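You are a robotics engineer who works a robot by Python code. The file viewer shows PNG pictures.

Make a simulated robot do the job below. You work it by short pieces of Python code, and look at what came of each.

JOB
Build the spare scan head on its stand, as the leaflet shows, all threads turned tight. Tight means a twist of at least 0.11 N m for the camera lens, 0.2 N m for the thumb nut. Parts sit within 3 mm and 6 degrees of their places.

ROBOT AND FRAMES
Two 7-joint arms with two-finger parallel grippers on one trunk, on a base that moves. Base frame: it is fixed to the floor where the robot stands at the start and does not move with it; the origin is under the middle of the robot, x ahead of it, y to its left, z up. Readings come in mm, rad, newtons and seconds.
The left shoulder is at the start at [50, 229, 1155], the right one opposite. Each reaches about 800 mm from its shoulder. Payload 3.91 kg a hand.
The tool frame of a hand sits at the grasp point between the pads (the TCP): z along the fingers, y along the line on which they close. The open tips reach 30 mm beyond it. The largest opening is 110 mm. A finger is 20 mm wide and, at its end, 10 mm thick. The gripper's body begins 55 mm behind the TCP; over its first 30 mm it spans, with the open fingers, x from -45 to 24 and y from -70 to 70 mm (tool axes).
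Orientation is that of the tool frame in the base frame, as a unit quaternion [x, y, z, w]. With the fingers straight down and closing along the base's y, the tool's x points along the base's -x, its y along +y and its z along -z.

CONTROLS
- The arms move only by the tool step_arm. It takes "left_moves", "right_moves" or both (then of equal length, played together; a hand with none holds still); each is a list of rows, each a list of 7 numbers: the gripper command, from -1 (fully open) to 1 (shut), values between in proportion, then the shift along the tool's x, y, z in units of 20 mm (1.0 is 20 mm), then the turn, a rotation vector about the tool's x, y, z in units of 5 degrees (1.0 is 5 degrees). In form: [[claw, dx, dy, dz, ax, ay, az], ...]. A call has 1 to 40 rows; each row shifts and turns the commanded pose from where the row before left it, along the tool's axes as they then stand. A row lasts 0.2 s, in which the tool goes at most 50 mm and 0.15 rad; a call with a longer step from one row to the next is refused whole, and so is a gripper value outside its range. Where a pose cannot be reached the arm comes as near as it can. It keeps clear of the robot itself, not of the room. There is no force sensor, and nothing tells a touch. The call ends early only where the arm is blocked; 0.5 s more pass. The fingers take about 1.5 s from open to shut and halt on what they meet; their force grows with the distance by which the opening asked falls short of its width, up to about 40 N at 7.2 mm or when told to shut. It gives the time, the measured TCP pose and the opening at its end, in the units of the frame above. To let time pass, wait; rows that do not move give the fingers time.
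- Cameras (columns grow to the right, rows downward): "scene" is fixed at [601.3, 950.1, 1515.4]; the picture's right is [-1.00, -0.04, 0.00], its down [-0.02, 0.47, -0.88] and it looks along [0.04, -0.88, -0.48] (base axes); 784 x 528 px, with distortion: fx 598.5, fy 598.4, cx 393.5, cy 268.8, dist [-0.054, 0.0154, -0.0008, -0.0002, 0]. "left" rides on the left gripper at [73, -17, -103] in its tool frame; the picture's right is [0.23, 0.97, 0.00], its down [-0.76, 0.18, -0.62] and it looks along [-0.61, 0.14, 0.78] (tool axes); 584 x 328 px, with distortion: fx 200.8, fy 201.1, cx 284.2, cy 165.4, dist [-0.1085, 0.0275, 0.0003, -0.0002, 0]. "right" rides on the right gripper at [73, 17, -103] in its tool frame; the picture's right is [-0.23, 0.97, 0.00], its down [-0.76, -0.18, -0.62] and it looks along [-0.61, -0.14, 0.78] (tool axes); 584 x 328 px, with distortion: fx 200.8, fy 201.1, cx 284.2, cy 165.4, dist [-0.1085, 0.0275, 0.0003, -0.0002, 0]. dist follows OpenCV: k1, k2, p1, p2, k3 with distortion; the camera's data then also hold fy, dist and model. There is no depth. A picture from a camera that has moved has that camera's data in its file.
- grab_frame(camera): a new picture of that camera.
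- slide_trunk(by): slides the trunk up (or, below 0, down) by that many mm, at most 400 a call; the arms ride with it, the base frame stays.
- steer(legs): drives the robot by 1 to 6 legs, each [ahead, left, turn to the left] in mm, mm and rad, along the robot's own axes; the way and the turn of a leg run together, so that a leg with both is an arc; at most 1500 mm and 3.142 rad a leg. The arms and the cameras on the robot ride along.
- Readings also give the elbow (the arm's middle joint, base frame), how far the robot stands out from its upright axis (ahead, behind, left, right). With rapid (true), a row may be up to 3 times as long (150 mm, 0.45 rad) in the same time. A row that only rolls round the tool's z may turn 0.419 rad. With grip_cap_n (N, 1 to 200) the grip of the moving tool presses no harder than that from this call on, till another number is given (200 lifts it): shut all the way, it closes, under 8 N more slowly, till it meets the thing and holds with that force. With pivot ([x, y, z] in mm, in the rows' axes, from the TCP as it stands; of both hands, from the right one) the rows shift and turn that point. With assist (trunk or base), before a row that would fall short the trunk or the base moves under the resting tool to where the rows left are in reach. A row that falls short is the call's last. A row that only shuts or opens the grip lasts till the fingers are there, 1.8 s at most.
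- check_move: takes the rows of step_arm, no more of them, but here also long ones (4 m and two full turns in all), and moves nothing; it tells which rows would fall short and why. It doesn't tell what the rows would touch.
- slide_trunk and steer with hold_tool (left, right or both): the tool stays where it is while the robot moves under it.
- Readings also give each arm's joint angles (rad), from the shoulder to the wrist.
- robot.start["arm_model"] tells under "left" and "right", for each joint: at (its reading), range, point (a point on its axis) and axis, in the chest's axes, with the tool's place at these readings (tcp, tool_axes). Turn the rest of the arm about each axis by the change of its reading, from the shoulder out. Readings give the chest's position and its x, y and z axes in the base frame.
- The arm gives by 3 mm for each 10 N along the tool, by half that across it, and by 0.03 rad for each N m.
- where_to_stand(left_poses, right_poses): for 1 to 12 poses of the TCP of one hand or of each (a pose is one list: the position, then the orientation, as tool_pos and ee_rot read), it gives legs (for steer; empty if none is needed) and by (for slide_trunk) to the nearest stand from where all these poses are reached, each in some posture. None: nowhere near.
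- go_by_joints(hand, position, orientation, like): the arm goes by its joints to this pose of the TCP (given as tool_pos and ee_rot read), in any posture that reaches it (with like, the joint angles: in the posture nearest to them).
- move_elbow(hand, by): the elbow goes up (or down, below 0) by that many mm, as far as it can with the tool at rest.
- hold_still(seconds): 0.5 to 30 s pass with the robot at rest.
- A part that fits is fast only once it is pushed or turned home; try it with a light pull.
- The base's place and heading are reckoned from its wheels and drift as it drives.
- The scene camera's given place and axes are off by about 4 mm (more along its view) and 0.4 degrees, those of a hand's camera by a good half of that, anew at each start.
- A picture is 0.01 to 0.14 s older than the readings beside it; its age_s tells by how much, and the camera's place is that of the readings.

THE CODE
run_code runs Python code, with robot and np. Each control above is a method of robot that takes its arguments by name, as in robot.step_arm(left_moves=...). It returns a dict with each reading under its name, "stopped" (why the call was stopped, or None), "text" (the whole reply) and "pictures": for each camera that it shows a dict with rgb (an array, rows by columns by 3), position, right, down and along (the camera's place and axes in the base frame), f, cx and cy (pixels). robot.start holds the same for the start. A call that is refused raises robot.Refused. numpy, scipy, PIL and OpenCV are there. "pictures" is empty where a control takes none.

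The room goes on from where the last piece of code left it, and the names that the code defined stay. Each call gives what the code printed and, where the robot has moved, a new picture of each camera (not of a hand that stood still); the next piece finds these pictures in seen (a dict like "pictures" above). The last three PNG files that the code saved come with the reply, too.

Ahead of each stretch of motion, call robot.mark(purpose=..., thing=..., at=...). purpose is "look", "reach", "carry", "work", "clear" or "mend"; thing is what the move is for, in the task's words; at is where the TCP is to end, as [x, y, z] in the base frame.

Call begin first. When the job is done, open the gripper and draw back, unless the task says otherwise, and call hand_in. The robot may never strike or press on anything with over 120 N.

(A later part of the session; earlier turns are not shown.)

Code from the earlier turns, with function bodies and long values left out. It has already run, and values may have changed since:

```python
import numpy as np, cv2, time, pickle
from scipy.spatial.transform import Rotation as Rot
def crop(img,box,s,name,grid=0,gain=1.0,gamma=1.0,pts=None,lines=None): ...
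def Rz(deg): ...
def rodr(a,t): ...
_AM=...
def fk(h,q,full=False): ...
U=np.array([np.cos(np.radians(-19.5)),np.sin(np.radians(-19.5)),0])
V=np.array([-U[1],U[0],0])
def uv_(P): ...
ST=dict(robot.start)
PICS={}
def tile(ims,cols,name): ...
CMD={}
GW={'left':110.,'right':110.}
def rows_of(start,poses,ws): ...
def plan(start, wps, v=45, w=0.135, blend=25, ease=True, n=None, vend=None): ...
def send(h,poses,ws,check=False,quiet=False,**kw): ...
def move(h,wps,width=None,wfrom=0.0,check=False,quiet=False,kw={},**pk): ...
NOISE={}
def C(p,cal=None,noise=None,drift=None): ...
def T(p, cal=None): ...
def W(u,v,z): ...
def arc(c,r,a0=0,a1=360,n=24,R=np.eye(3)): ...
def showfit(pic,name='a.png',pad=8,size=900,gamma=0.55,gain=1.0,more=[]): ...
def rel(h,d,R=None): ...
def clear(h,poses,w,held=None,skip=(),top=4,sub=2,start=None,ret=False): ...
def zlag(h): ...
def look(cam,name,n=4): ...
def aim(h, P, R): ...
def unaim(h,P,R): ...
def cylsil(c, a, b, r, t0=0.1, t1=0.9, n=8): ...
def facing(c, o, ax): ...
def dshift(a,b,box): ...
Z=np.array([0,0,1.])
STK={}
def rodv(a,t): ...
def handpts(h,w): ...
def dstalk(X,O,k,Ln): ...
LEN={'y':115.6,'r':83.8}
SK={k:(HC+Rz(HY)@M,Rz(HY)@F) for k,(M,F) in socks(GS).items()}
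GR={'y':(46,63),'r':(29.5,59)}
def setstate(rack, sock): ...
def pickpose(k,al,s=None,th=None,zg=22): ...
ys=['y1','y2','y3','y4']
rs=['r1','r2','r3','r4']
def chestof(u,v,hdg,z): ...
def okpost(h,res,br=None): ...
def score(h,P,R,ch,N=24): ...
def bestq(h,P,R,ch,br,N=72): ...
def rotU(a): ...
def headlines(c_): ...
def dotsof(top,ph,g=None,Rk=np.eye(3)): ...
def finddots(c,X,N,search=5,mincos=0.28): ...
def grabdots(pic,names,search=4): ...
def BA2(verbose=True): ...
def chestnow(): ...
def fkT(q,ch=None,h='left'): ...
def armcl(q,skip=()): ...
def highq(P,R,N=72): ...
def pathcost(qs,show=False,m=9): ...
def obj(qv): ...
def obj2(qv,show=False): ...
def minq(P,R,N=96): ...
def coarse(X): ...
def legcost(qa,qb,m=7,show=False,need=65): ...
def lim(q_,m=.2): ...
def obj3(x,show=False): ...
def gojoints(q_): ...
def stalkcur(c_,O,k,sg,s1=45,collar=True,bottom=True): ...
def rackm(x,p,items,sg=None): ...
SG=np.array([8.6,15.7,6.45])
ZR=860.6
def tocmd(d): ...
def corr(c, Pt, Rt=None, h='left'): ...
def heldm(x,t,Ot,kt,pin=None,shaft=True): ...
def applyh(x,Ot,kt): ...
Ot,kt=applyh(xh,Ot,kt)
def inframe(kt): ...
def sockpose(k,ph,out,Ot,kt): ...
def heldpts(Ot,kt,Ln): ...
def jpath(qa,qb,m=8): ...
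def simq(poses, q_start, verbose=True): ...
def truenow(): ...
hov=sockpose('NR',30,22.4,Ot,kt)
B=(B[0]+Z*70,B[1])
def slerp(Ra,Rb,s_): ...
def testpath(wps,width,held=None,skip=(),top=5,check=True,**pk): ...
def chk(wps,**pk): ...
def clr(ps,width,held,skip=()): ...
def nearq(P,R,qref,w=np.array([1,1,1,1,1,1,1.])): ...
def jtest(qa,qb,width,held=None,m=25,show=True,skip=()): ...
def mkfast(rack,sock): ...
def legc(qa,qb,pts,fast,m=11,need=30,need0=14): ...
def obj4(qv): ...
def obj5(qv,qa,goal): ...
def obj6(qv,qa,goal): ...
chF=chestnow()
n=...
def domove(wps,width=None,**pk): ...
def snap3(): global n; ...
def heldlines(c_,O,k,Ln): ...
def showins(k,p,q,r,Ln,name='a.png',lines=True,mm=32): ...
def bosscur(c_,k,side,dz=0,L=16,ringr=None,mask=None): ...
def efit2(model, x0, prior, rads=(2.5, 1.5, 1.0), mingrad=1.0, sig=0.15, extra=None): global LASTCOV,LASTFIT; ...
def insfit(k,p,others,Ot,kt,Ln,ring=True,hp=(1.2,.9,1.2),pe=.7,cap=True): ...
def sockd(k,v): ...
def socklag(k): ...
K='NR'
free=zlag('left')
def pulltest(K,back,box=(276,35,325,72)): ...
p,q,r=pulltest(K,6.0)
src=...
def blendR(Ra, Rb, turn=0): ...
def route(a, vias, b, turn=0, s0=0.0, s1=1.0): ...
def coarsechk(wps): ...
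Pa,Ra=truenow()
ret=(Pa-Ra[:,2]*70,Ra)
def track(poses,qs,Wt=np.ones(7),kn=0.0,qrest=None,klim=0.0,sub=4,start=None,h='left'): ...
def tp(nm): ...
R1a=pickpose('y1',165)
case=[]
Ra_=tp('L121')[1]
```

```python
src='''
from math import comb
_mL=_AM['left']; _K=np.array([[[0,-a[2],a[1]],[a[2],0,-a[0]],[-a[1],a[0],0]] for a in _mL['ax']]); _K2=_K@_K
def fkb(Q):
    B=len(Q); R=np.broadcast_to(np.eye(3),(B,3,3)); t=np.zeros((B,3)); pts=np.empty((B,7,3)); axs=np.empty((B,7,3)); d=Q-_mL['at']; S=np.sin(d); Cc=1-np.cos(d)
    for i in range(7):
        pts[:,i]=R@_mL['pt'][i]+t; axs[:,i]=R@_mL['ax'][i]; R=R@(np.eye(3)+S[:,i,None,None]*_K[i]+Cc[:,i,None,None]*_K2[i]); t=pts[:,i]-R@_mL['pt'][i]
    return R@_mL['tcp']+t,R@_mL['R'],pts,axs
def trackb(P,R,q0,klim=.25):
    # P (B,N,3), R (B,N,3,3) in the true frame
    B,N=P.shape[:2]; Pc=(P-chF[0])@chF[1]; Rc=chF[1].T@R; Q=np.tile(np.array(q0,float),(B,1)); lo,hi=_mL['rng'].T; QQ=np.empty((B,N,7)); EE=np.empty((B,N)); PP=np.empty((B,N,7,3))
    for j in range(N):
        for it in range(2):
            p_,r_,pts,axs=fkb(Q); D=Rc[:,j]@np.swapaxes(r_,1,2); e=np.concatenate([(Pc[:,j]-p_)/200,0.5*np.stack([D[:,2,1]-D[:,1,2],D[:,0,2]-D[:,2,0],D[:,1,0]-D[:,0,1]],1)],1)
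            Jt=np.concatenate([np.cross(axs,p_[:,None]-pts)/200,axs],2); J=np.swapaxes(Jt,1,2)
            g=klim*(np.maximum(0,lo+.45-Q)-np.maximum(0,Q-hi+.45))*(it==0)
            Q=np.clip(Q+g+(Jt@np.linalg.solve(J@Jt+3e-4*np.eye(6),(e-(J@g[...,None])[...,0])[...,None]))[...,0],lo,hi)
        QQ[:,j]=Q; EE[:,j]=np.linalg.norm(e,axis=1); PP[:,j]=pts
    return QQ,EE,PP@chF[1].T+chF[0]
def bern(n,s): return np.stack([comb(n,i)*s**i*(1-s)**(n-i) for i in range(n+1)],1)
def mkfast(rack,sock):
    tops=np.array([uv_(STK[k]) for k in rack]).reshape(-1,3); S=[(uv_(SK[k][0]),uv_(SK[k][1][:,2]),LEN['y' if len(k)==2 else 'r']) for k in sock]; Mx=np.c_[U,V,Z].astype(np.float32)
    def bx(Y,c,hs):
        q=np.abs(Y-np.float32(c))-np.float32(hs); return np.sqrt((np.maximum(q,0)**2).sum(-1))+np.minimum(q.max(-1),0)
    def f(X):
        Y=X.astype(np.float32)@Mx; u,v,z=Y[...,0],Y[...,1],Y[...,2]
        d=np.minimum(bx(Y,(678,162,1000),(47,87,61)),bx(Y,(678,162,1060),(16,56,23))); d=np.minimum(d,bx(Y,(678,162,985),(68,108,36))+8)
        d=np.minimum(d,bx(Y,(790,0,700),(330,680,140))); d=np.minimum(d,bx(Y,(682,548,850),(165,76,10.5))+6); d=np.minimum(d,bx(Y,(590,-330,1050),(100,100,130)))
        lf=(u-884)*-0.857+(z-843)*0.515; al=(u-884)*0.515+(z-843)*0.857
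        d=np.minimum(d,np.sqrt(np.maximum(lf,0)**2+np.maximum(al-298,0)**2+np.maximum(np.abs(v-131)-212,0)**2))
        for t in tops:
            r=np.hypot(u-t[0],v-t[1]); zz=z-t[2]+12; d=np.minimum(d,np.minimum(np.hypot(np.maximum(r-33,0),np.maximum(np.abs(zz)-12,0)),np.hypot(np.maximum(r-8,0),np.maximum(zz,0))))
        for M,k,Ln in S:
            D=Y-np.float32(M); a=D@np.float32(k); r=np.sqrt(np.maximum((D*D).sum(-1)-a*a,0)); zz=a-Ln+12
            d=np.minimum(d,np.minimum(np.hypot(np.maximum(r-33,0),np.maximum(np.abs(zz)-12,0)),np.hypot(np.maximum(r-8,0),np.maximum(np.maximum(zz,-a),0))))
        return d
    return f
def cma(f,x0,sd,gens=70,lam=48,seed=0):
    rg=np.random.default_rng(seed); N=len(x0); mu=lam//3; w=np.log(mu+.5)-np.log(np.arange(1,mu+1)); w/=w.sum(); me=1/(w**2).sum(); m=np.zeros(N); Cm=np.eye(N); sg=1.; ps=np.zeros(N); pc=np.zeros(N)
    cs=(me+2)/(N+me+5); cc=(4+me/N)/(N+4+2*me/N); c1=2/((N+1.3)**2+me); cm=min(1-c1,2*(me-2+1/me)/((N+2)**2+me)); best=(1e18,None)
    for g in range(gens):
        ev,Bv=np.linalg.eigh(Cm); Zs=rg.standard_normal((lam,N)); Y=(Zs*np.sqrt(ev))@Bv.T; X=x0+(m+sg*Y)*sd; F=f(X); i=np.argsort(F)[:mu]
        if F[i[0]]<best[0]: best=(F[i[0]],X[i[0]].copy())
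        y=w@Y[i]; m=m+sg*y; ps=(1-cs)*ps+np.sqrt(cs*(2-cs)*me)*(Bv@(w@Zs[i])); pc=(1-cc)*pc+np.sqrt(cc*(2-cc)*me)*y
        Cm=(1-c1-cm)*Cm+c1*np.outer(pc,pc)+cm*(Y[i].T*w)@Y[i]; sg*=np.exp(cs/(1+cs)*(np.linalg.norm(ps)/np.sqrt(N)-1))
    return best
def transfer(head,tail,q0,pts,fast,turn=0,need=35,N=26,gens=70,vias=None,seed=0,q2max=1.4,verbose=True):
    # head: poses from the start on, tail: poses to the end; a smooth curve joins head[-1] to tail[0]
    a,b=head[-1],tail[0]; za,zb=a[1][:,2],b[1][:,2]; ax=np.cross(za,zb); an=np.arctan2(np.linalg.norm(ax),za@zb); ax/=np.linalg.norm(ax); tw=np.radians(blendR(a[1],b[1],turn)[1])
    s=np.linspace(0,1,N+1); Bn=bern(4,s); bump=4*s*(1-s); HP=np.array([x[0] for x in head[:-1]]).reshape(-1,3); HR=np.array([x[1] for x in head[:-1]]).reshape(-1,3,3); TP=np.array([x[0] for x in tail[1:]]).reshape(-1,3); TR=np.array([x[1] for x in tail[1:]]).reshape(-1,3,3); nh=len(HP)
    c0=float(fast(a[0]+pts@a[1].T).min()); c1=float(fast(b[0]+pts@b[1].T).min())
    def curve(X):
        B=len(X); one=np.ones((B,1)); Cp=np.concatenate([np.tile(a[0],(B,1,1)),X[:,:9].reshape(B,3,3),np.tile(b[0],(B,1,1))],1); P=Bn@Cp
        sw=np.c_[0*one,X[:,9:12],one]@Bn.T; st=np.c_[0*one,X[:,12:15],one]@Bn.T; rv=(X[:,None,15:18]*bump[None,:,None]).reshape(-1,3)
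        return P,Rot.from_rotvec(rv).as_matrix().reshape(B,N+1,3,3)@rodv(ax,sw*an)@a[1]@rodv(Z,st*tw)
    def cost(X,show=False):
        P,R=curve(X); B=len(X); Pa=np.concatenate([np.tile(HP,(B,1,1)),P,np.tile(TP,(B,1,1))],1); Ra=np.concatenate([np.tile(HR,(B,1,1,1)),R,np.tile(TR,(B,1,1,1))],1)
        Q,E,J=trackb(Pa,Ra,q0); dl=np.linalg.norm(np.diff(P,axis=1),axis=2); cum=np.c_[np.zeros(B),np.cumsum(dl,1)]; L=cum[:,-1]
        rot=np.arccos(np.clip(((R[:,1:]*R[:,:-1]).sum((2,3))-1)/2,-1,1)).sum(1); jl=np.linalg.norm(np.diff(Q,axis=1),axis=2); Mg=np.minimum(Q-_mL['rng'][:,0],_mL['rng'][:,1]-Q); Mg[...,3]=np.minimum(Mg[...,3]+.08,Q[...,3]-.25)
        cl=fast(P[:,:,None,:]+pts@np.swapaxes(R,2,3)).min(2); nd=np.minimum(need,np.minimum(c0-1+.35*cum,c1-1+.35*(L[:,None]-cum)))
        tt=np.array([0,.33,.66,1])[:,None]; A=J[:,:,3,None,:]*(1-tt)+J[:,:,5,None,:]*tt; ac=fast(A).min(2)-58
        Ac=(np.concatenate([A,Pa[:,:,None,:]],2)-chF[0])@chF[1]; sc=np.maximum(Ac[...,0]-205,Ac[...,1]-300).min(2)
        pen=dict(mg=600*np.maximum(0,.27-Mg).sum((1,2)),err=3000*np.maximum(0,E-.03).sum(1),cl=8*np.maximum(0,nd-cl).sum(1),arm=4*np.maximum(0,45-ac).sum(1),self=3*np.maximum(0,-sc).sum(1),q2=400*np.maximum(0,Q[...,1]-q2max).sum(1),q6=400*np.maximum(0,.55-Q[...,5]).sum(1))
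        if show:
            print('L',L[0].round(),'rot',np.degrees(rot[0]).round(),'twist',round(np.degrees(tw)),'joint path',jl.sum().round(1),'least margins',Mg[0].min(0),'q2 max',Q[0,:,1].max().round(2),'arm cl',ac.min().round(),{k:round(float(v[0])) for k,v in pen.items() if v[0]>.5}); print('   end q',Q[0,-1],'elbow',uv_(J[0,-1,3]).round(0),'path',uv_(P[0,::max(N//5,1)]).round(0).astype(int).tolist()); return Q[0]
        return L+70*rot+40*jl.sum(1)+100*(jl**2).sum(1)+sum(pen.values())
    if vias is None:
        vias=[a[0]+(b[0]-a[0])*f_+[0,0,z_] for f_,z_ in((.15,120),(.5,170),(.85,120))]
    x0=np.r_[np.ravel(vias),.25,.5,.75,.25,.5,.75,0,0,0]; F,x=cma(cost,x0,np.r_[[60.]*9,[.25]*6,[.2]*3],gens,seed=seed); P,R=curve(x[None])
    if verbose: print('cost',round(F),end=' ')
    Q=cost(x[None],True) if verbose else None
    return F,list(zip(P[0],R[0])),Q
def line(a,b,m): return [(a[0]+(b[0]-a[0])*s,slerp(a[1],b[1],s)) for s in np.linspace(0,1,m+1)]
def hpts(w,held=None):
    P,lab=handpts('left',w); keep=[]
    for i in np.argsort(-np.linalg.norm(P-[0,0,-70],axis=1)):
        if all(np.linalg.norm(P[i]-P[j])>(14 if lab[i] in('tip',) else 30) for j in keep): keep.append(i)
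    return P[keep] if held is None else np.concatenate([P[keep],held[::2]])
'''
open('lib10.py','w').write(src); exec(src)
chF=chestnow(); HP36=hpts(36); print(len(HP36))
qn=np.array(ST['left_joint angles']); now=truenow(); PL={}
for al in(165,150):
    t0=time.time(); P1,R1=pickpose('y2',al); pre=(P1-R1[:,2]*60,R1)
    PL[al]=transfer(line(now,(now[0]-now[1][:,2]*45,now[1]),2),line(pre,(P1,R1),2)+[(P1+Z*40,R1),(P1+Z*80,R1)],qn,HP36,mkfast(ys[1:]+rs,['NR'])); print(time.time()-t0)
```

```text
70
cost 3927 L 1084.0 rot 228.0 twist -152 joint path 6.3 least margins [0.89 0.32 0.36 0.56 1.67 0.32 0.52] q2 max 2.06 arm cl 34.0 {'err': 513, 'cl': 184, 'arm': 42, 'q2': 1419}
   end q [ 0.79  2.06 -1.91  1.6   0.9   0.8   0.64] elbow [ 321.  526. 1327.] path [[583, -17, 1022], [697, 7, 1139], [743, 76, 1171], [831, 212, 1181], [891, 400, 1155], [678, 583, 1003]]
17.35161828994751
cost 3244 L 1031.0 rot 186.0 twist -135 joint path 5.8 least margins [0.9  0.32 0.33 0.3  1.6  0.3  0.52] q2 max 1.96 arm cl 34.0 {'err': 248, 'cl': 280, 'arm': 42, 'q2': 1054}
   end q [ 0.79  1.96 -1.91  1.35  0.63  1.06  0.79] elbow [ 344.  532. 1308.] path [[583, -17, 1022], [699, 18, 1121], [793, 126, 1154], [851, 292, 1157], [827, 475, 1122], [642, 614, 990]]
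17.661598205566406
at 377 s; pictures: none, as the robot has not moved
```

```python
def planpick(k,al,q0,start,rack,sock,retreat=45,**kw):
    P1,R1=pickpose(k,al); pre=(P1-R1[:,2]*60,R1); head=line(start,(start[0]-start[1][:,2]*retreat,start[1]),2)
    F,cv,Q=transfer(head,line(pre,(P1,R1),2),q0,HP36,mkfast(rack,sock),q2max=2.2,**kw); return F,cv,Q
def plancarry(K,ph,q0,start,Ot,kt,rack,sock,turn=0,lift=25,**kw):
    Ln=LEN['y' if len(K)==2 else 'r']; head=line(start,(start[0]+Z*lift,start[1]),1); tail=[sockpose(K,ph,o,Ot,kt) for o in(42,20,0)]
    return transfer(head,tail,q0,hpts(13,heldpts(Ot,kt,Ln)),mkfast(rack,sock),turn=turn,q2max=2.25,**kw)
def nominal(k,al):
    P1,R1=pickpose(k,al); return (P1,R1),R1.T@(np.r_[STK[k][:2],ZR]-P1),R1.T@Z
for al in(160,140):
    t0=time.time(); F,cv,Q=planpick('y2',al,qn,now,ys[1:]+rs,['NR']); PL[al]=(F,cv,Q)
    g,Ot_,kt_=nominal('y2',al); print(blendR(g[1],sockpose('FR',-30,0,Ot_,kt_)[1])[1])
    plancarry('FR',-30,Q[-1],g,Ot_,kt_,ys[2:]+rs,['NR'],turn=-1 if blendR(g[1],sockpose('FR',-30,0,Ot_,kt_)[1])[1]>0 else 0); print(time.time()-t0)
```

```text
cost 1716 L 859.0 rot 219.0 twist -146 joint path 4.3 least margins [1.07 0.28 0.16 0.64 1.67 0.32 0.52] q2 max 2.28 arm cl 34.0 {'mg': 93, 'err': 67, 'cl': 91, 'arm': 42, 'q2': 58}
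   end q [ 1.86  2.18 -2.41  1.34 -0.09  0.74  1.15] elbow [ 259.  520. 1179.] path [[583, -17, 1022], [615, 18, 1093], [627, 104, 1124], [651, 252, 1170], [666, 437, 1183], [603, 597, 1018]]
42.32459635399905
cost 6263 L 1358.0 rot 317.0 twist -318 joint path 7.0 least margins [1.1  0.   0.16 0.22 0.45 0.   0.07] q2 max 2.19 arm cl 21.0 {'mg': 1882, 'err': 1789, 'cl': 139, 'arm': 253}
   end q [ 0.83 -0.4  -0.12  1.    2.24  2.01  2.74] elbow [ 533.   56. 1060.] path [[621, 599, 942], [740, 459, 1249], [835, 264, 1418], [931, 138, 1451], [979, 91, 1339], [862, 19, 1064]]
37.463369607925415
cost 1389 L 849.0 rot 170.0 twist -123 joint path 4.2 least margins [0.56 0.32 0.22 0.61 1.67 0.32 0.52] q2 max 2.22 arm cl 34.0 {'mg': 33, 'err': 5, 'cl': 5, 'arm': 42, 'q2': 14}
   end q [ 2.4   2.22 -2.35  0.96 -0.79  1.34  1.34] elbow [ 303.  503. 1100.] path [[583, -17, 1022], [603, 83, 1148], [632, 234, 1156], [620, 422, 1113], [577, 591, 1051], [570, 652, 967]]
19.14923110775292
cost 14853 L 939.0 rot 673.0 twist -341 joint path 10.0 least margins [0.56 0.26 0.22 0.57 1.04 0.21 0.  ] q2 max 2.23 arm cl 73.0 {'mg': 1056, 'err': 10843, 'cl': 29}
   end q [ 1.67 -0.02 -2.19  1.01 -1.39  1.75  3.  ] elbow [ 645.  138. 1256.] path [[625, 605, 942], [620, 587, 1083], [716, 531, 1078], [830, 467, 1083], [890, 353, 1114], [834, 75, 1037]]
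34.49452042579651
at 377 s; pictures: none, as the robot has not moved
```

```python
t0=time.time()
F,cv,Q=planpick('y2',150,qn,now,ys[1:]+rs,['NR'],gens=90); PL[150]=(F,cv,Q)
g,Ot_,kt_=nominal('y2',150)
for ph,sd_ in((-30,0),(-40,1)):
    r_=plancarry('FR',ph,Q[-1],g,Ot_,kt_,ys[2:]+rs,['NR'],turn=-1,N=44,gens=110,seed=sd_,vias=[W(640,570,1200),W(740,300,1350),W(800,0,1250)]); print(time.time()-t0)
```

```text
cost 1585 L 852.0 rot 204.0 twist -135 joint path 4.2 least margins [0.83 0.29 0.19 0.59 1.67 0.32 0.52] q2 max 2.28 arm cl 34.0 {'mg': 51, 'err': 61, 'cl': 29, 'arm': 42, 'q2': 64}
   end q [ 2.14  2.23 -2.38  1.17 -0.51  1.03  1.32] elbow [ 270.  510. 1133.] path [[583, -17, 1022], [583, 72, 1111], [593, 157, 1108], [613, 290, 1142], [626, 465, 1179], [593, 613, 1026]]
cost 15189 L 1077.0 rot 784.0 twist -329 joint path 12.6 least margins [0.82 0.22 0.19 0.47 1.39 0.28 0.  ] q2 max 2.23 arm cl 85.0 {'mg': 1078, 'err': 10727}
   end q [ 1.74 -0.08 -2.37  1.01 -1.21  1.65  3.  ] elbow [ 638.  123. 1275.] path [[623, 602, 942], [687, 664, 1064], [714, 552, 1073], [791, 498, 1098], [899, 495, 1145], [907, 298, 1106]]
69.46014738082886
cost 5880 L 1608.0 rot 308.0 twist -325 joint path 7.6 least margins [0.83 0.   0.19 0.25 0.55 0.   0.  ] q2 max 2.25 arm cl 16.0 {'mg': 1938, 'err': 1228, 'arm': 294, 'q2': 1}
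   end q [ 0.78 -0.4  -0.2   0.99  2.15  2.01  2.81] elbow [ 524.   56. 1051.] path [[623, 602, 942], [674, 521, 1293], [753, 405, 1503], [893, 292, 1562], [1023, 188, 1460], [974, 67, 1188]]
121.68487524986267
at 377 s; pictures: none, as the robot has not moved
```

```python
src=open('lib10.py').read().replace(",q6=400*np.maximum(0,.55-Q[...,5]).sum(1))",",q6=600*np.maximum(0,.5-np.abs(Q[:,-1,5])))"); open('lib10.py','w').write(src); exec(src)
t0=time.time()
for al in(150,160):
    F,cv,Q=planpick('y2',al,qn,now,ys[1:]+rs,['NR'],gens=80); PL[al]=(F,cv,Q)
    g,Ot_,kt_=nominal('y2',al)
    for ph in(-15,):
        r_=plancarry('FR',ph,Q[-1],g,Ot_,kt_,ys[2:]+rs,['NR'],N=30,gens=80,vias=[W(640,570,1150),W(760,300,1250),W(850,0,1200)]); print(time.time()-t0)
```

```text
cost 1601 L 849.0 rot 199.0 twist -135 joint path 4.4 least margins [0.84 0.29 0.19 0.51 1.67 0.32 0.52] q2 max 2.27 arm cl 34.0 {'mg': 55, 'err': 45, 'cl': 60, 'arm': 42, 'q2': 59}
   end q [ 2.13  2.22 -2.38  1.17 -0.5   1.03  1.32] elbow [ 270.  510. 1134.] path [[583, -17, 1022], [581, 72, 1113], [591, 175, 1115], [611, 315, 1145], [623, 478, 1174], [592, 613, 1022]]
cost 3065 L 934.0 rot 188.0 twist 25 joint path 7.8 least margins [0.74 0.28 0.19 0.31 1.03 0.21 1.23] q2 max 2.29 arm cl 81.0 {'mg': 98, 'err': 522, 'cl': 688, 'q2': 57}
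   end q [ 1.65  0.08 -2.08  0.98  1.83 -1.73  0.35] elbow [ 651.  165. 1255.] path [[623, 602, 942], [671, 599, 1127], [714, 461, 1175], [780, 263, 1164], [839, 80, 1115], [807, -12, 989]]
45.70204257965088
cost 1712 L 828.0 rot 215.0 twist -146 joint path 4.3 least margins [1.01 0.27 0.16 0.53 1.67 0.32 0.52] q2 max 2.29 arm cl 34.0 {'mg': 87, 'err': 69, 'cl': 117, 'arm': 42, 'q2': 62}
   end q [ 1.88  2.19 -2.41  1.34 -0.13  0.75  1.17] elbow [ 257.  519. 1175.] path [[583, -17, 1022], [583, 38, 1104], [593, 117, 1114], [632, 250, 1142], [664, 426, 1159], [605, 593, 1014]]
cost 2138 L 981.0 rot 230.0 twist 38 joint path 6.8 least margins [0.59 0.26 0.16 0.29 0.9  0.26 1.73] q2 max 2.2 arm cl 89.0 {'mg': 170, 'err': 123, 'cl': 163}
   end q [ 1.7   0.04 -2.21  0.98  1.96 -1.66  0.32] elbow [ 648.  155. 1271.] path [[621, 599, 942], [771, 344, 1183], [788, 176, 1228], [812, 58, 1219], [856, -15, 1175], [807, -12, 989]]
91.81633448600769
at 377 s; pictures: none, as the robot has not moved
```

```python
src=open('lib10.py').read().replace("return L+70*rot+40*jl.sum(1)+100*(jl**2).sum(1)+sum(pen.values())","return L+70*rot+40*jl.sum(1)+4*N*(jl**2).sum(1)+N*(dl**2).sum(1)/3000+N**3*(np.diff(P,2,axis=1)**2).sum((1,2))/1e5+sum(pen.values())")
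src+='''
def rowsfor(wps,**pk):
    pk.setdefault('blend',12); return plan(CMD['left'],[aim('left',*w) for w in wps],**pk)
def verify(ps,width,held=None,skip=(),extra=[]):
    allp=ps+[aim('left',*w) for w in extra]; tp_=[unaim('left',*x) for x in allp]
    cl=clear('left',tp_,width,held,skip,start=truenow(),ret=True,sub=3)
    Q,E,J=trackb(np.array([x[0] for x in tp_])[None],np.array([x[1] for x in tp_])[None],ST['left_joint angles']); Q=Q[0]
    print('clear',cl[:4]); print('arm',min(armcl(q_)+(i,) for i,q_ in enumerate(Q)),'largest joint step',np.abs(np.diff(Q,axis=0)).max().round(2),'q at end',Q[len(ps)-1])
    if len(allp)>40: allp=allp[1::2]+[allp[-1]]
    r=robot.check_move(left_moves=rows_of(CMD['left'],allp,[GW['left']]*len(allp))); print(len(ps),'rows:',r['text']); return 'every row' in r['text'],cl[0][1][0]
'''
open('lib10.py','w').write(src); exec(src)
AL=155; F,cv,Q=planpick('y2',AL,qn,now,ys[1:]+rs,['NR'],gens=90)
P1,R1=pickpose('y2',AL); setstate(ys[1:]+rs,['NR']); ps=rowsfor(cv+[(P1-R1[:,2]*50,R1)]); verify(ps,36,extra=[(P1,R1)])
```

```text
cost 1827 L 735.0 rot 217.0 twist -141 joint path 4.7 least margins [0.98 0.3  0.15 0.48 1.67 0.27 0.51] q2 max 2.26 arm cl 34.0 {'mg': 95, 'cl': 127, 'arm': 42, 'q2': 44}
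   end q [ 1.96  2.18 -2.41  1.26 -0.24  0.87  1.22] elbow [ 265.  519. 1164.] path [[583, -17, 1022], [577, 67, 1091], [563, 169, 1105], [528, 300, 1091], [499, 452, 1051], [546, 599, 968]]
clear [('s_NR', (11.5, 1, 'tip')), ('y2', (11.7, 32, 'tip')), ('r1', (27.5, 28, 'tip')), ('lens1', (27.7, 12, 'camera'))]
arm (90, 'lens1', 12) largest joint step 0.15 q at end [ 1.84  2.25 -2.29  1.27 -0.25  0.97  1.22]
31 rows: every row is in reach
at 377 s; pictures: scene
```

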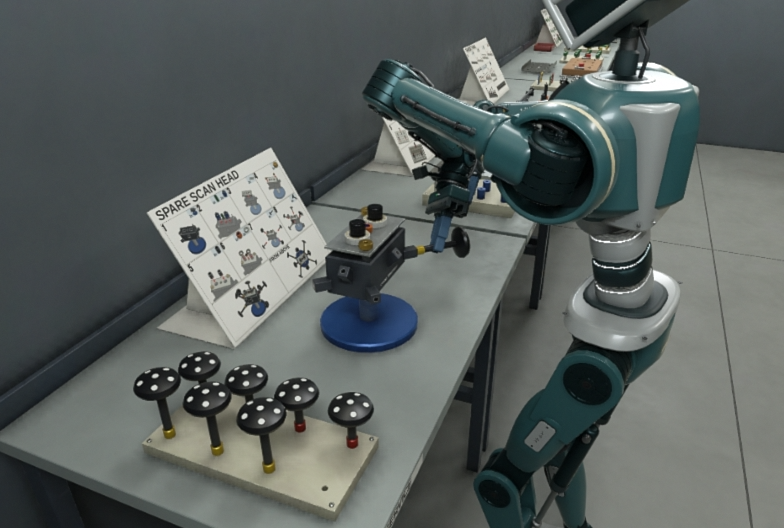

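```python
def release(K,inward,thing,w=36):
    robot.mark(purpose='clear',thing=thing,at=[float(x) for x in CMD['left'][0]-CMD['left'][1][:,2]*45])
    s=(CMD['left'][0]+sockd(K,[0,0,-inward]),CMD['left'][1]); send('left',[s,s],[0,w],quiet=True)
release('NR',1.5,'long marker stalk')
n+=1; q=look('scene',f'S{n}',4); print('stalk moved on release',dshift(f'S{n-1}',f'S{n}',(455,225,475,260)))
robot.mark(purpose='reach',thing='second long marker stalk',at=[float(x) for x in aim('left',P1,R1)[0]])
send('left',ps,[36]*len(ps))
def rackfit(items,prior=(1.5,1.5,1.5,.2,.2,.2),x0=None,rads=(3,2,1.5,1),show=True):
    global n
    n+=1; p=look('left',f'L{n}',3); x0=np.zeros(6) if x0 is None else x0
    x=efit2(lambda x:rackm(np.r_[x,SG,0],p,items),x0,prior,rads=rads); NOISE[p['name']]=x.copy(); print(n,'pose fix',x)
    if show: showfit(p['name'],'a.png',size=800,pad=25)
    return p,C(p),x
p,c,xf=rackfit([('y2',80),('r2',40),('r3',40)]); print('off the line (tool)',c['R'].T@(c['P']-(P1-R1[:,2]*50)),np.degrees(Rot.from_matrix(R1.T@c['R']).as_rotvec()))
```

```text
stalk moved on release (array([ 0.01, -0.01], dtype=float32), 0.9994)
left t=384.6 P=[768.5 378.4 938.9] err=[ 1.47  0.34 -0.39] rot_err(deg,tool)=[-0.03  0.06 -0.15] fk-cmd=[-0.43  0.46  0.16] w=35.7 q=[ 1.88  2.26 -2.3   1.25 -0.29  0.98  1.24] elbow=[407.3, 400.3, 1177.1] chest=[234.2, -60.7, 1244.0] stopped=None
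128 pose fix [ 0.63  1.37  0.05 -0.09  0.07 -0.34]
off the line (tool) [0.7  2.74 0.83] [ 0.36  0.03 -0.11]
at 385 s; pictures: scene, left, a.png
```

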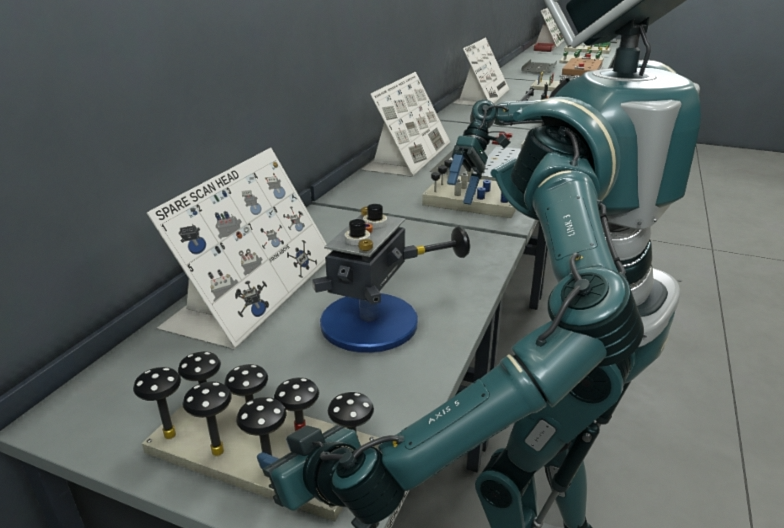

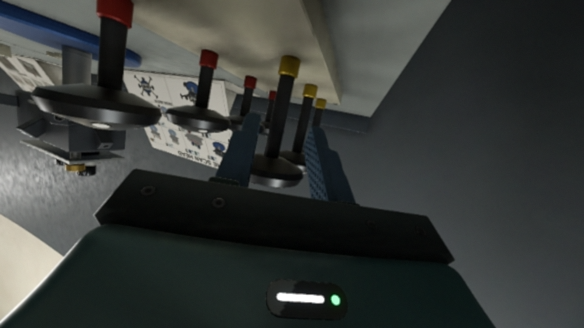

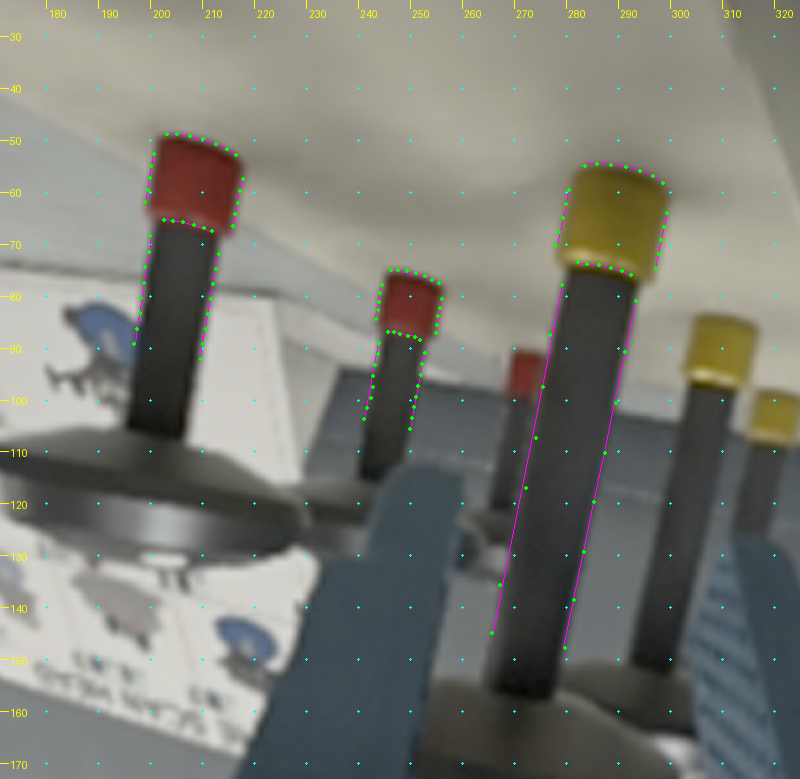

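```python
def gograsp(k,P1,R1,c,xf,items,ybias=0.3):
    global n
    g=corr(c,P1+R1[:,1]*ybias); move('left',[(g[0]-g[1][:,2]*28,g[1]),g],36,v=22,blend=8,quiet=True)
    p,c,x=rackfit(items,prior=(1,1,1,.15,.15,.15),x0=xf); O1=np.r_[STK[k][:2],ZR]; s_=GR[k[0]][0]
    it=c['R'].T@(O1+Z*s_-c['P']); print('grip point in tool',it)
    if abs(it[0])>2.5 or abs(it[1])>3.5 or abs(it[2]-22)>3: print('not closing'); return None
    d=np.array([0,it[1]-0.5,0]); Ot=c['R'].T@(O1-c['P'])-d; kt=c['R'].T@Z
    s=rel('left',CMD['left'][1]@d); send('left',[s,s],[36,0]); return Ot,kt
Ot,kt=gograsp('y2',P1,R1,c,xf,[('y2',80),('r2',40),('r3',40)])
n+=1; pg=look('left',f'L{n}',3)
qn=np.array(ST['left_joint angles']); chF=chestnow(); now=truenow()
F,cv,Q=plancarry('FR',-15,qn,now,Ot,kt,ys[2:]+rs,['NR'],N=30,gens=100,vias=[W(640,570,1150),W(760,300,1250),W(850,0,1200)])
```

```text
129 pose fix [ 1.    1.54 -0.45  0.01  0.09 -0.37]
grip point in tool [ 0.16  0.9  22.84]
left t=386.6 P=[795.6 344.9 918.6] err=[-0.53  0.06  1.  ] rot_err(deg,tool)=[-0.03  0.06 -0.15] fk-cmd=[-1.21  0.57  0.86] w=12.7 q=[ 1.98  2.2  -2.41  1.26 -0.27  0.87  1.23] elbow=[432.3, 398.3, 1163.4] chest=[234.2, -60.7, 1244.0] stopped=None
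cost 3184 L 1077.0 rot 167.0 twist 31 joint path 7.1 least margins [0.98 0.25 0.15 0.17 1.25 0.15 1.55] q2 max 2.32 arm cl 63.0 {'mg': 457, 'err': 126, 'cl': 100, 'q2': 79}
   end q [ 1.53  0.12 -1.85  0.96  1.62 -1.84  0.36] elbow [ 652.  174. 1228.] path [[621, 599, 943], [727, 382, 1226], [828, 182, 1284], [903, 47, 1228], [914, -11, 1124], [807, -13, 990]]
at 387 s; pictures: scene, left, a.png
```

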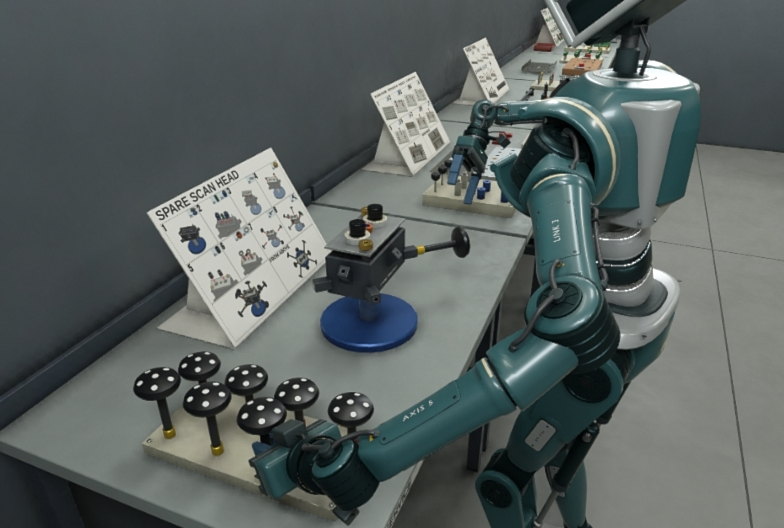

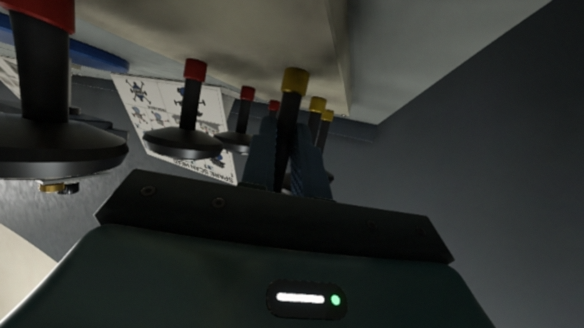

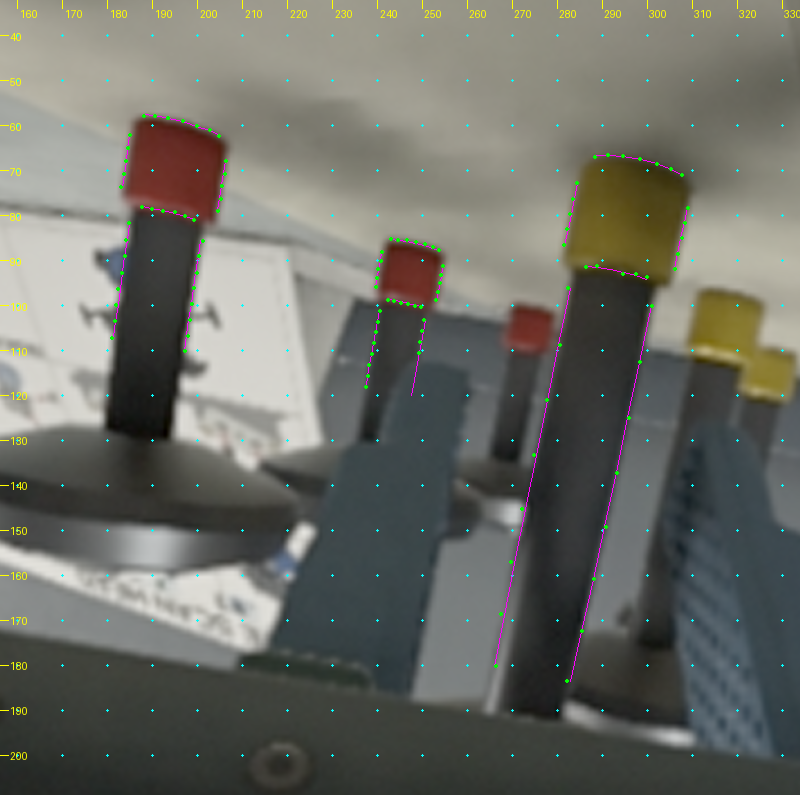

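```python
t0=time.time(); CAND=[]
for ph,sd_,vs in((-30,1,[W(660,540,1130),W(740,300,1200),W(790,0,1160)]),(-15,2,[W(700,520,1130),W(800,280,1200),W(820,20,1160)]),(-30,3,[W(600,500,1150),W(700,250,1250),W(760,0,1150)])):
    r_=plancarry('FR',ph,qn,now,Ot,kt,ys[2:]+rs,['NR'],N=30,gens=100,lift=70,vias=vs,seed=sd_); CAND.append((r_[0],ph,r_[1])); print(round(time.time()-t0))
```

```text
cost 2050 L 768.0 rot 174.0 twist 37 joint path 6.7 least margins [0.8  0.19 0.15 0.31 1.1  0.21 1.38] q2 max 2.25 arm cl 87.0 {'mg': 181, 'err': 136, 'cl': 56, 'q2': 3}
   end q [ 1.66 -0.03 -2.19  0.99  1.75 -1.75  0.52] elbow [ 641.  133. 1260.] path [[621, 599, 988], [741, 455, 1109], [812, 321, 1132], [847, 193, 1106], [847, 77, 1057], [804, -16, 988]]
42
cost 1986 L 763.0 rot 152.0 twist 31 joint path 6.8 least margins [0.89 0.26 0.15 0.26 0.99 0.23 1.63] q2 max 2.26 arm cl 87.0 {'mg': 109, 'err': 171, 'cl': 36, 'q2': 6}
   end q [ 1.66  0.06 -2.13  0.96  1.88 -1.7   0.34] elbow [ 649.  159. 1262.] path [[621, 599, 988], [740, 452, 1109], [819, 333, 1123], [861, 225, 1096], [861, 113, 1055], [807, -13, 990]]
79
cost 2030 L 816.0 rot 150.0 twist 37 joint path 6.5 least margins [0.88 0.19 0.15 0.31 1.11 0.22 1.48] q2 max 2.23 arm cl 87.0 {'mg': 178, 'err': 135, 'cl': 8}
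   end q [ 1.66 -0.03 -2.2   0.99  1.75 -1.75  0.52] elbow [ 641.  132. 1261.] path [[621, 599, 988], [730, 479, 1123], [834, 342, 1150], [885, 210, 1115], [869, 93, 1052], [804, -16, 988]]
113
at 387 s; pictures: none, as the robot has not moved
```

```python
print(Ot,kt,'collar px vs first stalk',dshift('L119',pg['name'],(280,62,308,100)))
xh=efit2(lambda x:heldm(x,T(pg),Ot,kt,None,True),np.zeros(5),[.4,.7,.3,.003,.008],rads=(2,1.5,1)); print(xh); Ot,kt=applyh(xh,Ot,kt); print(Ot,kt)
K='FR'; PHI=-15; cv=CAND[1][2]; setstate(ys[2:]+rs,['NR']); held=heldpts(Ot,kt,LEN['y'])
ps=rowsfor(cv+[sockpose(K,PHI,20.4,Ot,kt)]); ok,cl=verify(ps,13,held,skip=('boss','rack'),extra=[sockpose(K,PHI,15,Ot,kt)]); print(clr(ps,13,held)[:3])
```

```text
[41.12  0.69 43.77] [-0.89 -0.   -0.46] collar px vs first stalk (array([-0.2 , -1.19], dtype=float32), 0.9181)
[ 0.05 -0.03 -0.39 -0.    0.  ]
[41.17  0.66 43.38] [-0.89 -0.   -0.46]
clear [('table', (12.5, 1, 'held')), ('head', (23.2, 27, 'held')), ('y3', (24.8, 1, 'held')), ('r2', (29.7, 3, 'held'))]
arm (81, 'lensR', 24) largest joint step 0.27 q at end [ 1.6  -0.01 -2.08  0.78  1.82 -1.76  0.26]
26 rows: every row is in reach
[('rack', (-4.3, 1, 'held')), ('boss', (4.4, 26, 'held')), ('table', (16.1, 1, 'held'))]
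at 387 s; pictures: scene
```

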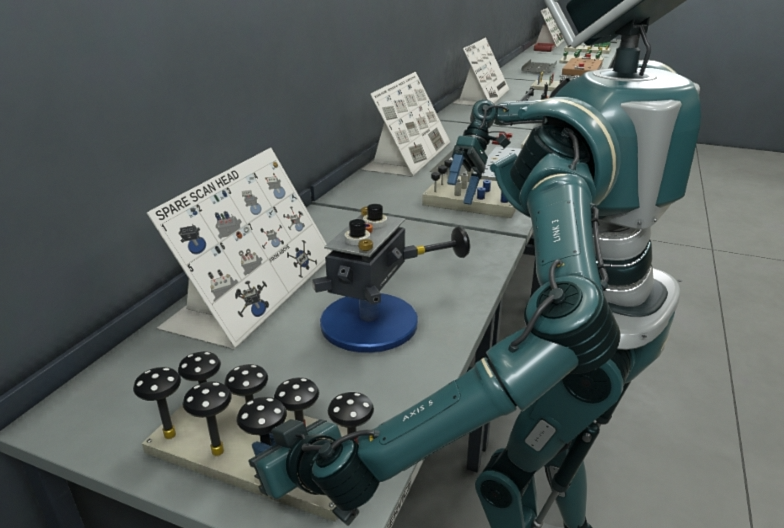

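```python
def carryrows(cv,K,PHI,Ot,kt,outs=(28,24,21.5,20)):
    c0=CMD['left']; lift=[rel('left',[0,0,z]) for z in(4,12,24)]
    ps=plan(lift[-1],[aim('left',*w) for w in cv+[sockpose(K,PHI,33,Ot,kt)]],blend=12)
    return lift+ps+[aim('left',*sockpose(K,PHI,o,Ot,kt)) for o in outs]
def hoverlook(K,others='',ring=True):
    global p,q,r,free,c
    p,q,r=snap3(); c=C(p); free=zlag('left'); Ln=LEN['y' if len(K)==2 else 'r']; print(n,'by the readings',SK[K][1].T@(c['P']+c['R']@(Ot-kt*14.4)-SK[K][0]),'err',SK[K][1].T@free)
    tile(showins(K,p,q,r,Ln,None)+showins(K,p,q,r,Ln,None,False),3,'a.png')
ps=carryrows(cv,K,PHI,Ot,kt); ok,cl=verify(ps,13,held,skip=('boss','rack','table'))
if ok and cl>15:
    robot.mark(purpose='carry',thing='second long marker stalk',at=[float(x) for x in aim('left',*sockpose(K,PHI,0,Ot,kt))[0]])
    send('left',ps,[0]*len(ps)); hoverlook(K)
```

```text
clear [('y3', (24.8, 1, 'held')), ('head', (28.2, 32, 'held')), ('r2', (29.3, 6, 'held')), ('r1', (31.4, 1, 'body'))]
arm (80, 'lensR', 27) largest joint step 0.28 q at end [ 1.6  -0.01 -2.09  0.78  1.83 -1.75  0.26]
32 rows: every row is in reach
left t=393.3 P=[ 740.4 -273.3  989.1] err=[-0.02 -0.52 -0.43] rot_err(deg,tool)=[-0.   -0.16  0.17] fk-cmd=[ 0.93 -0.64 -0.69] w=12.7 q=[ 1.59  0.01 -2.03  0.8   1.77 -1.78  0.27] elbow=[654.1, -93.0, 1237.8] chest=[235.7, -61.0, 1237.9] stopped=None
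131 by the readings [-0.16 -0.51  5.64] err [ 0.15 -0.56  0.72]
at 393 s; pictures: scene, left, a.png
```

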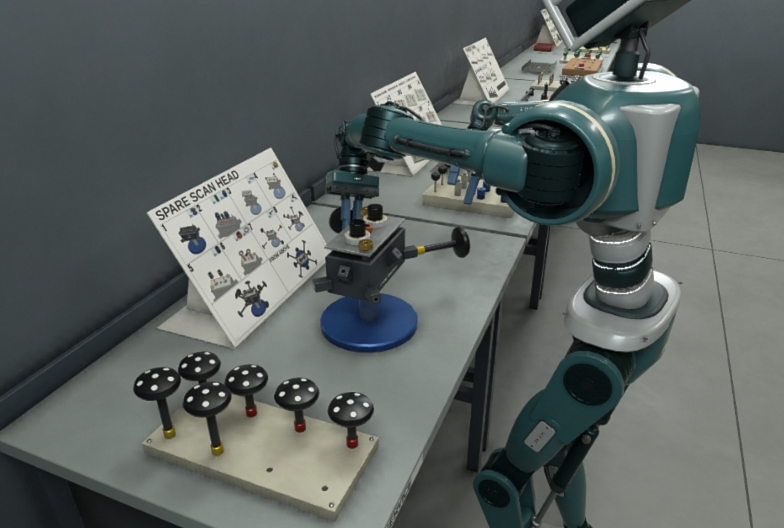

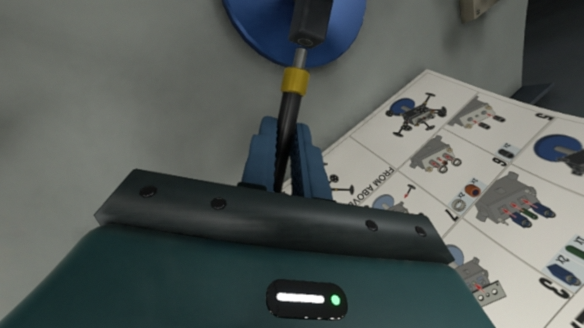

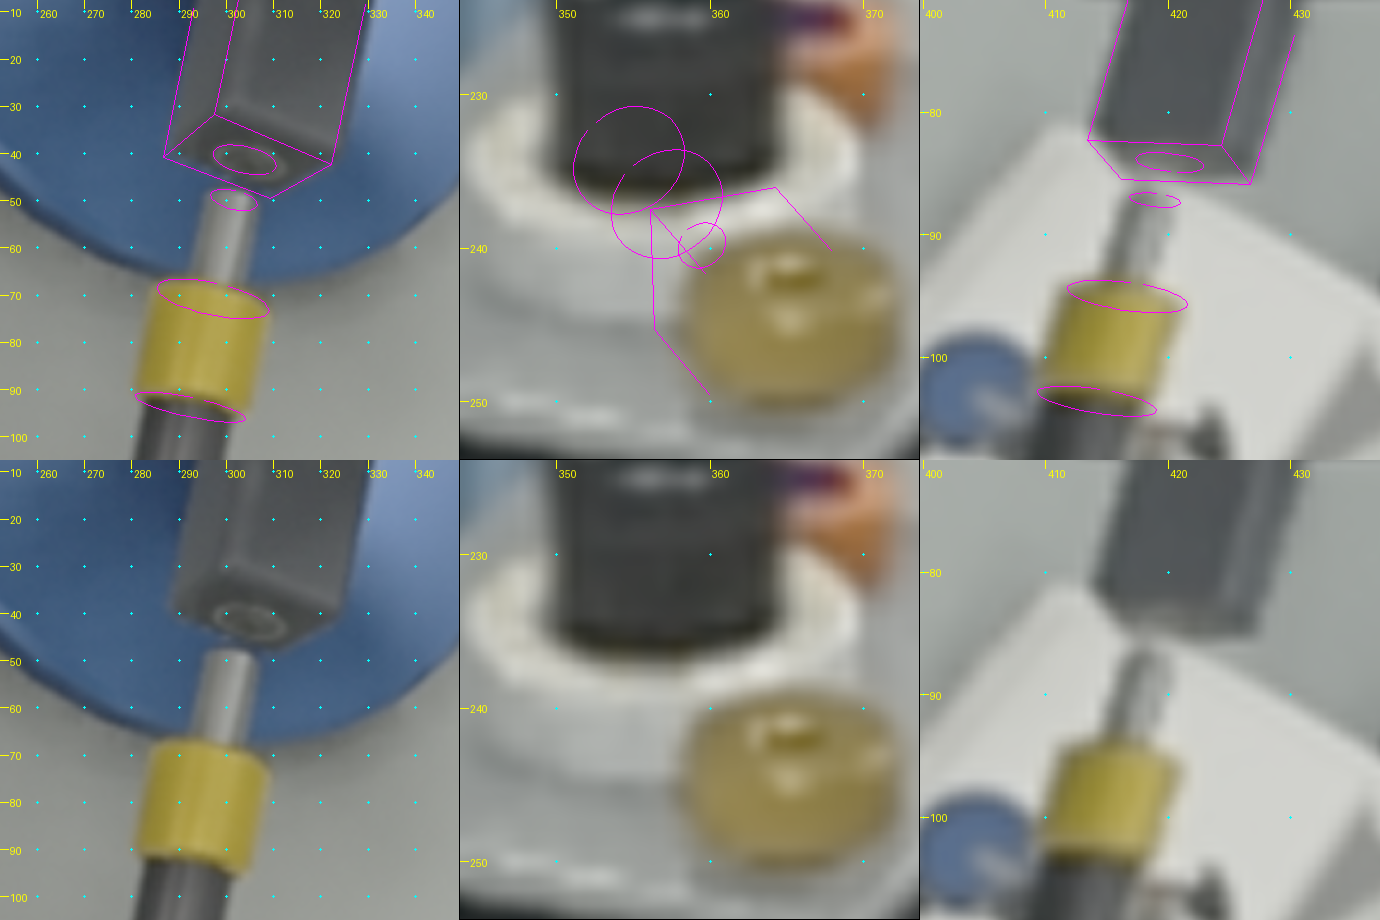

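```python
def refit_held(p,Ot,kt,Ln):
    t=T(p); ch=dict(chan=(.5,.5,-1) if Ln>100 else (1,-.5,-.5))
    def m_(x):
        O,k=applyh(np.r_[x[:3],0,x[3]],Ot,kt); F=facing(t,O,k)
        return [(a,b,ch) for a,b in cylsil(t,O,O+k*15.7,x[4],.15,.85,n=8)]+[(t,arc(O,x[4],-45,45,8,F),ch)]+cylsil(t,O-k*12.5,O-k*4,x[5],0,1,n=7)
    x=efit2(m_,np.r_[0,0,0,0,8.2,3.6],[.3,.6,.15,.006,.3,.25],rads=(1.5,1,1)); print('in hand',x); return applyh(np.r_[x[:3],0,x[3]],Ot,kt)
Ot2,kt2=refit_held(p,Ot,kt,115.6); im0=showfit(p['name'],None,size=500)
insfit(K,p,[],Ot2,kt2,115.6); insfit(K,p,[r],Ot2,kt2,115.6,ring=False)
tip,ax,cI,O2,k2=insfit(K,p,[r],Ot2,kt2,115.6)
tile([im0,showfit(p['name'],None,size=500),showfit(r['name'],None,size=500,pad=4)],3,'a.png')
print('first stalk, same fit:',refit_held(PICS['L122'],np.array([41.28,.53,41.51]),np.array([-.892,-.01,-.452]),115.6))
```

```text
in hand [-0.14 -0.16 -0.02 -0.    8.55  4.06]
FR pin tip (side, up, out) [-0.8  -1.18  5.69] +- [0.4  0.99 0.43] axis deg [-0.19  0.15] hand shift [-0.53 -0.6  -0.08] depth -0.0 sizes [17.09  5.33]
FR pin tip (side, up, out) [-0.64 -1.27  7.19] +- [0.15 0.28 0.19] axis deg [-0.29  0.07] hand shift [-0.46 -0.73  1.42] depth -0.01 sizes [19.    4.9  -0.43  1.01 18.63  7.86]
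FR pin tip (side, up, out) [-0.81 -1.12  5.72] +- [0.14 0.27 0.13] axis deg [-0.2  0.1] hand shift [-0.53 -0.57 -0.06] depth -0.03 sizes [17.1   5.32 -0.43  1.01 18.65  7.68]
in hand [-0.54  0.12 -0.03 -0.01  8.48  3.35]
first stalk, same fit: (array([40.74,  0.65, 41.48]), array([-0.89, -0.02, -0.45]))
at 393 s; pictures: a.png
```

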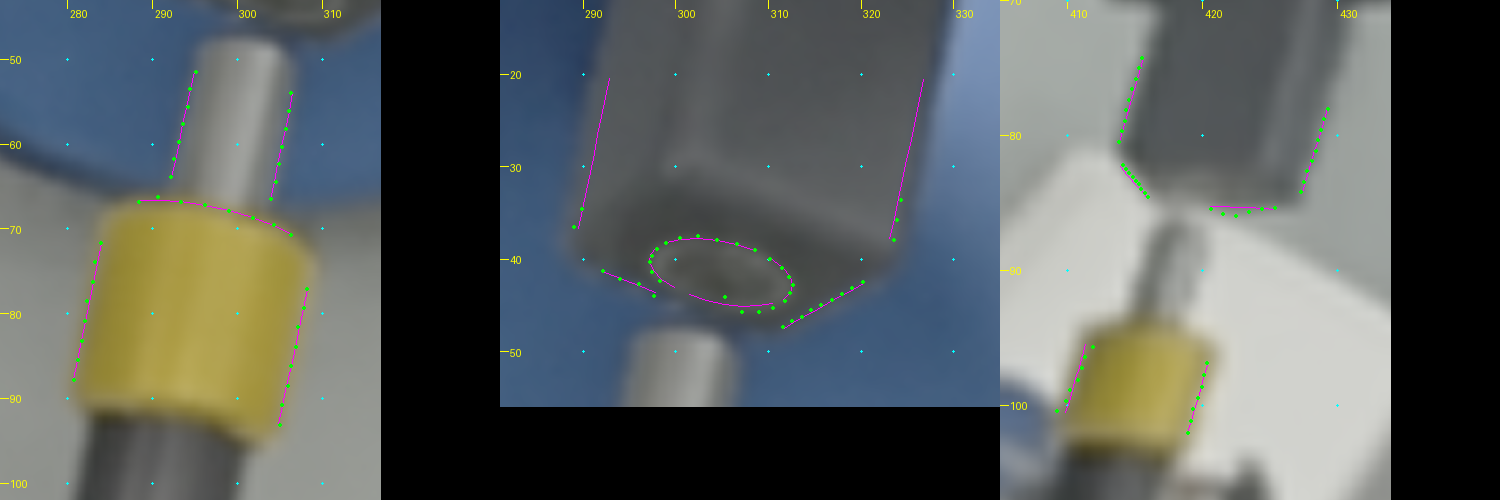

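```python
Ot,kt=Ot2,kt2
def feed(K,dl,gap,thing,over=4.5):
    global p,q,r,c
    base=CMD['left']; dl=np.r_[dl,0]; Ln=LEN['y' if len(K)==2 else 'r']
    robot.mark(purpose='work',thing=thing,at=[float(x) for x in base[0]+sockd(K,dl+[0,0,-gap-14.4])])
    ps=[(base[0]+sockd(K,dl+[0,0,-z]),base[1]) for z in(gap*.35,gap*.7,gap,gap+1.5,gap+3)]
    send('left',ps,[0]*len(ps),quiet=True); lg=socklag(K); print('lag at 3 mm',lg); ok=lg[2]<1.3
    if ok:
        ps=[(base[0]+sockd(K,dl+[0,0,-z]),base[1]) for z in(gap+5.5,gap+8.5,gap+11.5,gap+14.4,gap+14.4+over/2,gap+14.4+over)]
        send('left',ps,[0]*len(ps),quiet=True); print('lag',socklag(K))
    p,q,r=snap3(); c=C(p); print(n,'shoulder',SK[K][1].T@(c['P']+c['R']@Ot-SK[K][0]))
    tile(showins(K,p,q,r,Ln,None,False),3,'a.png'); return ok
feed(K,[0.7,1.15],6.0,'second long marker stalk')
```

```text
lag at 3 mm [-0.57 -0.1  -0.06]
lag [-0.05  0.57  4.64]
132 shoulder [1.2  0.92 0.52]
at 396 s; pictures: scene, left, a.png
```

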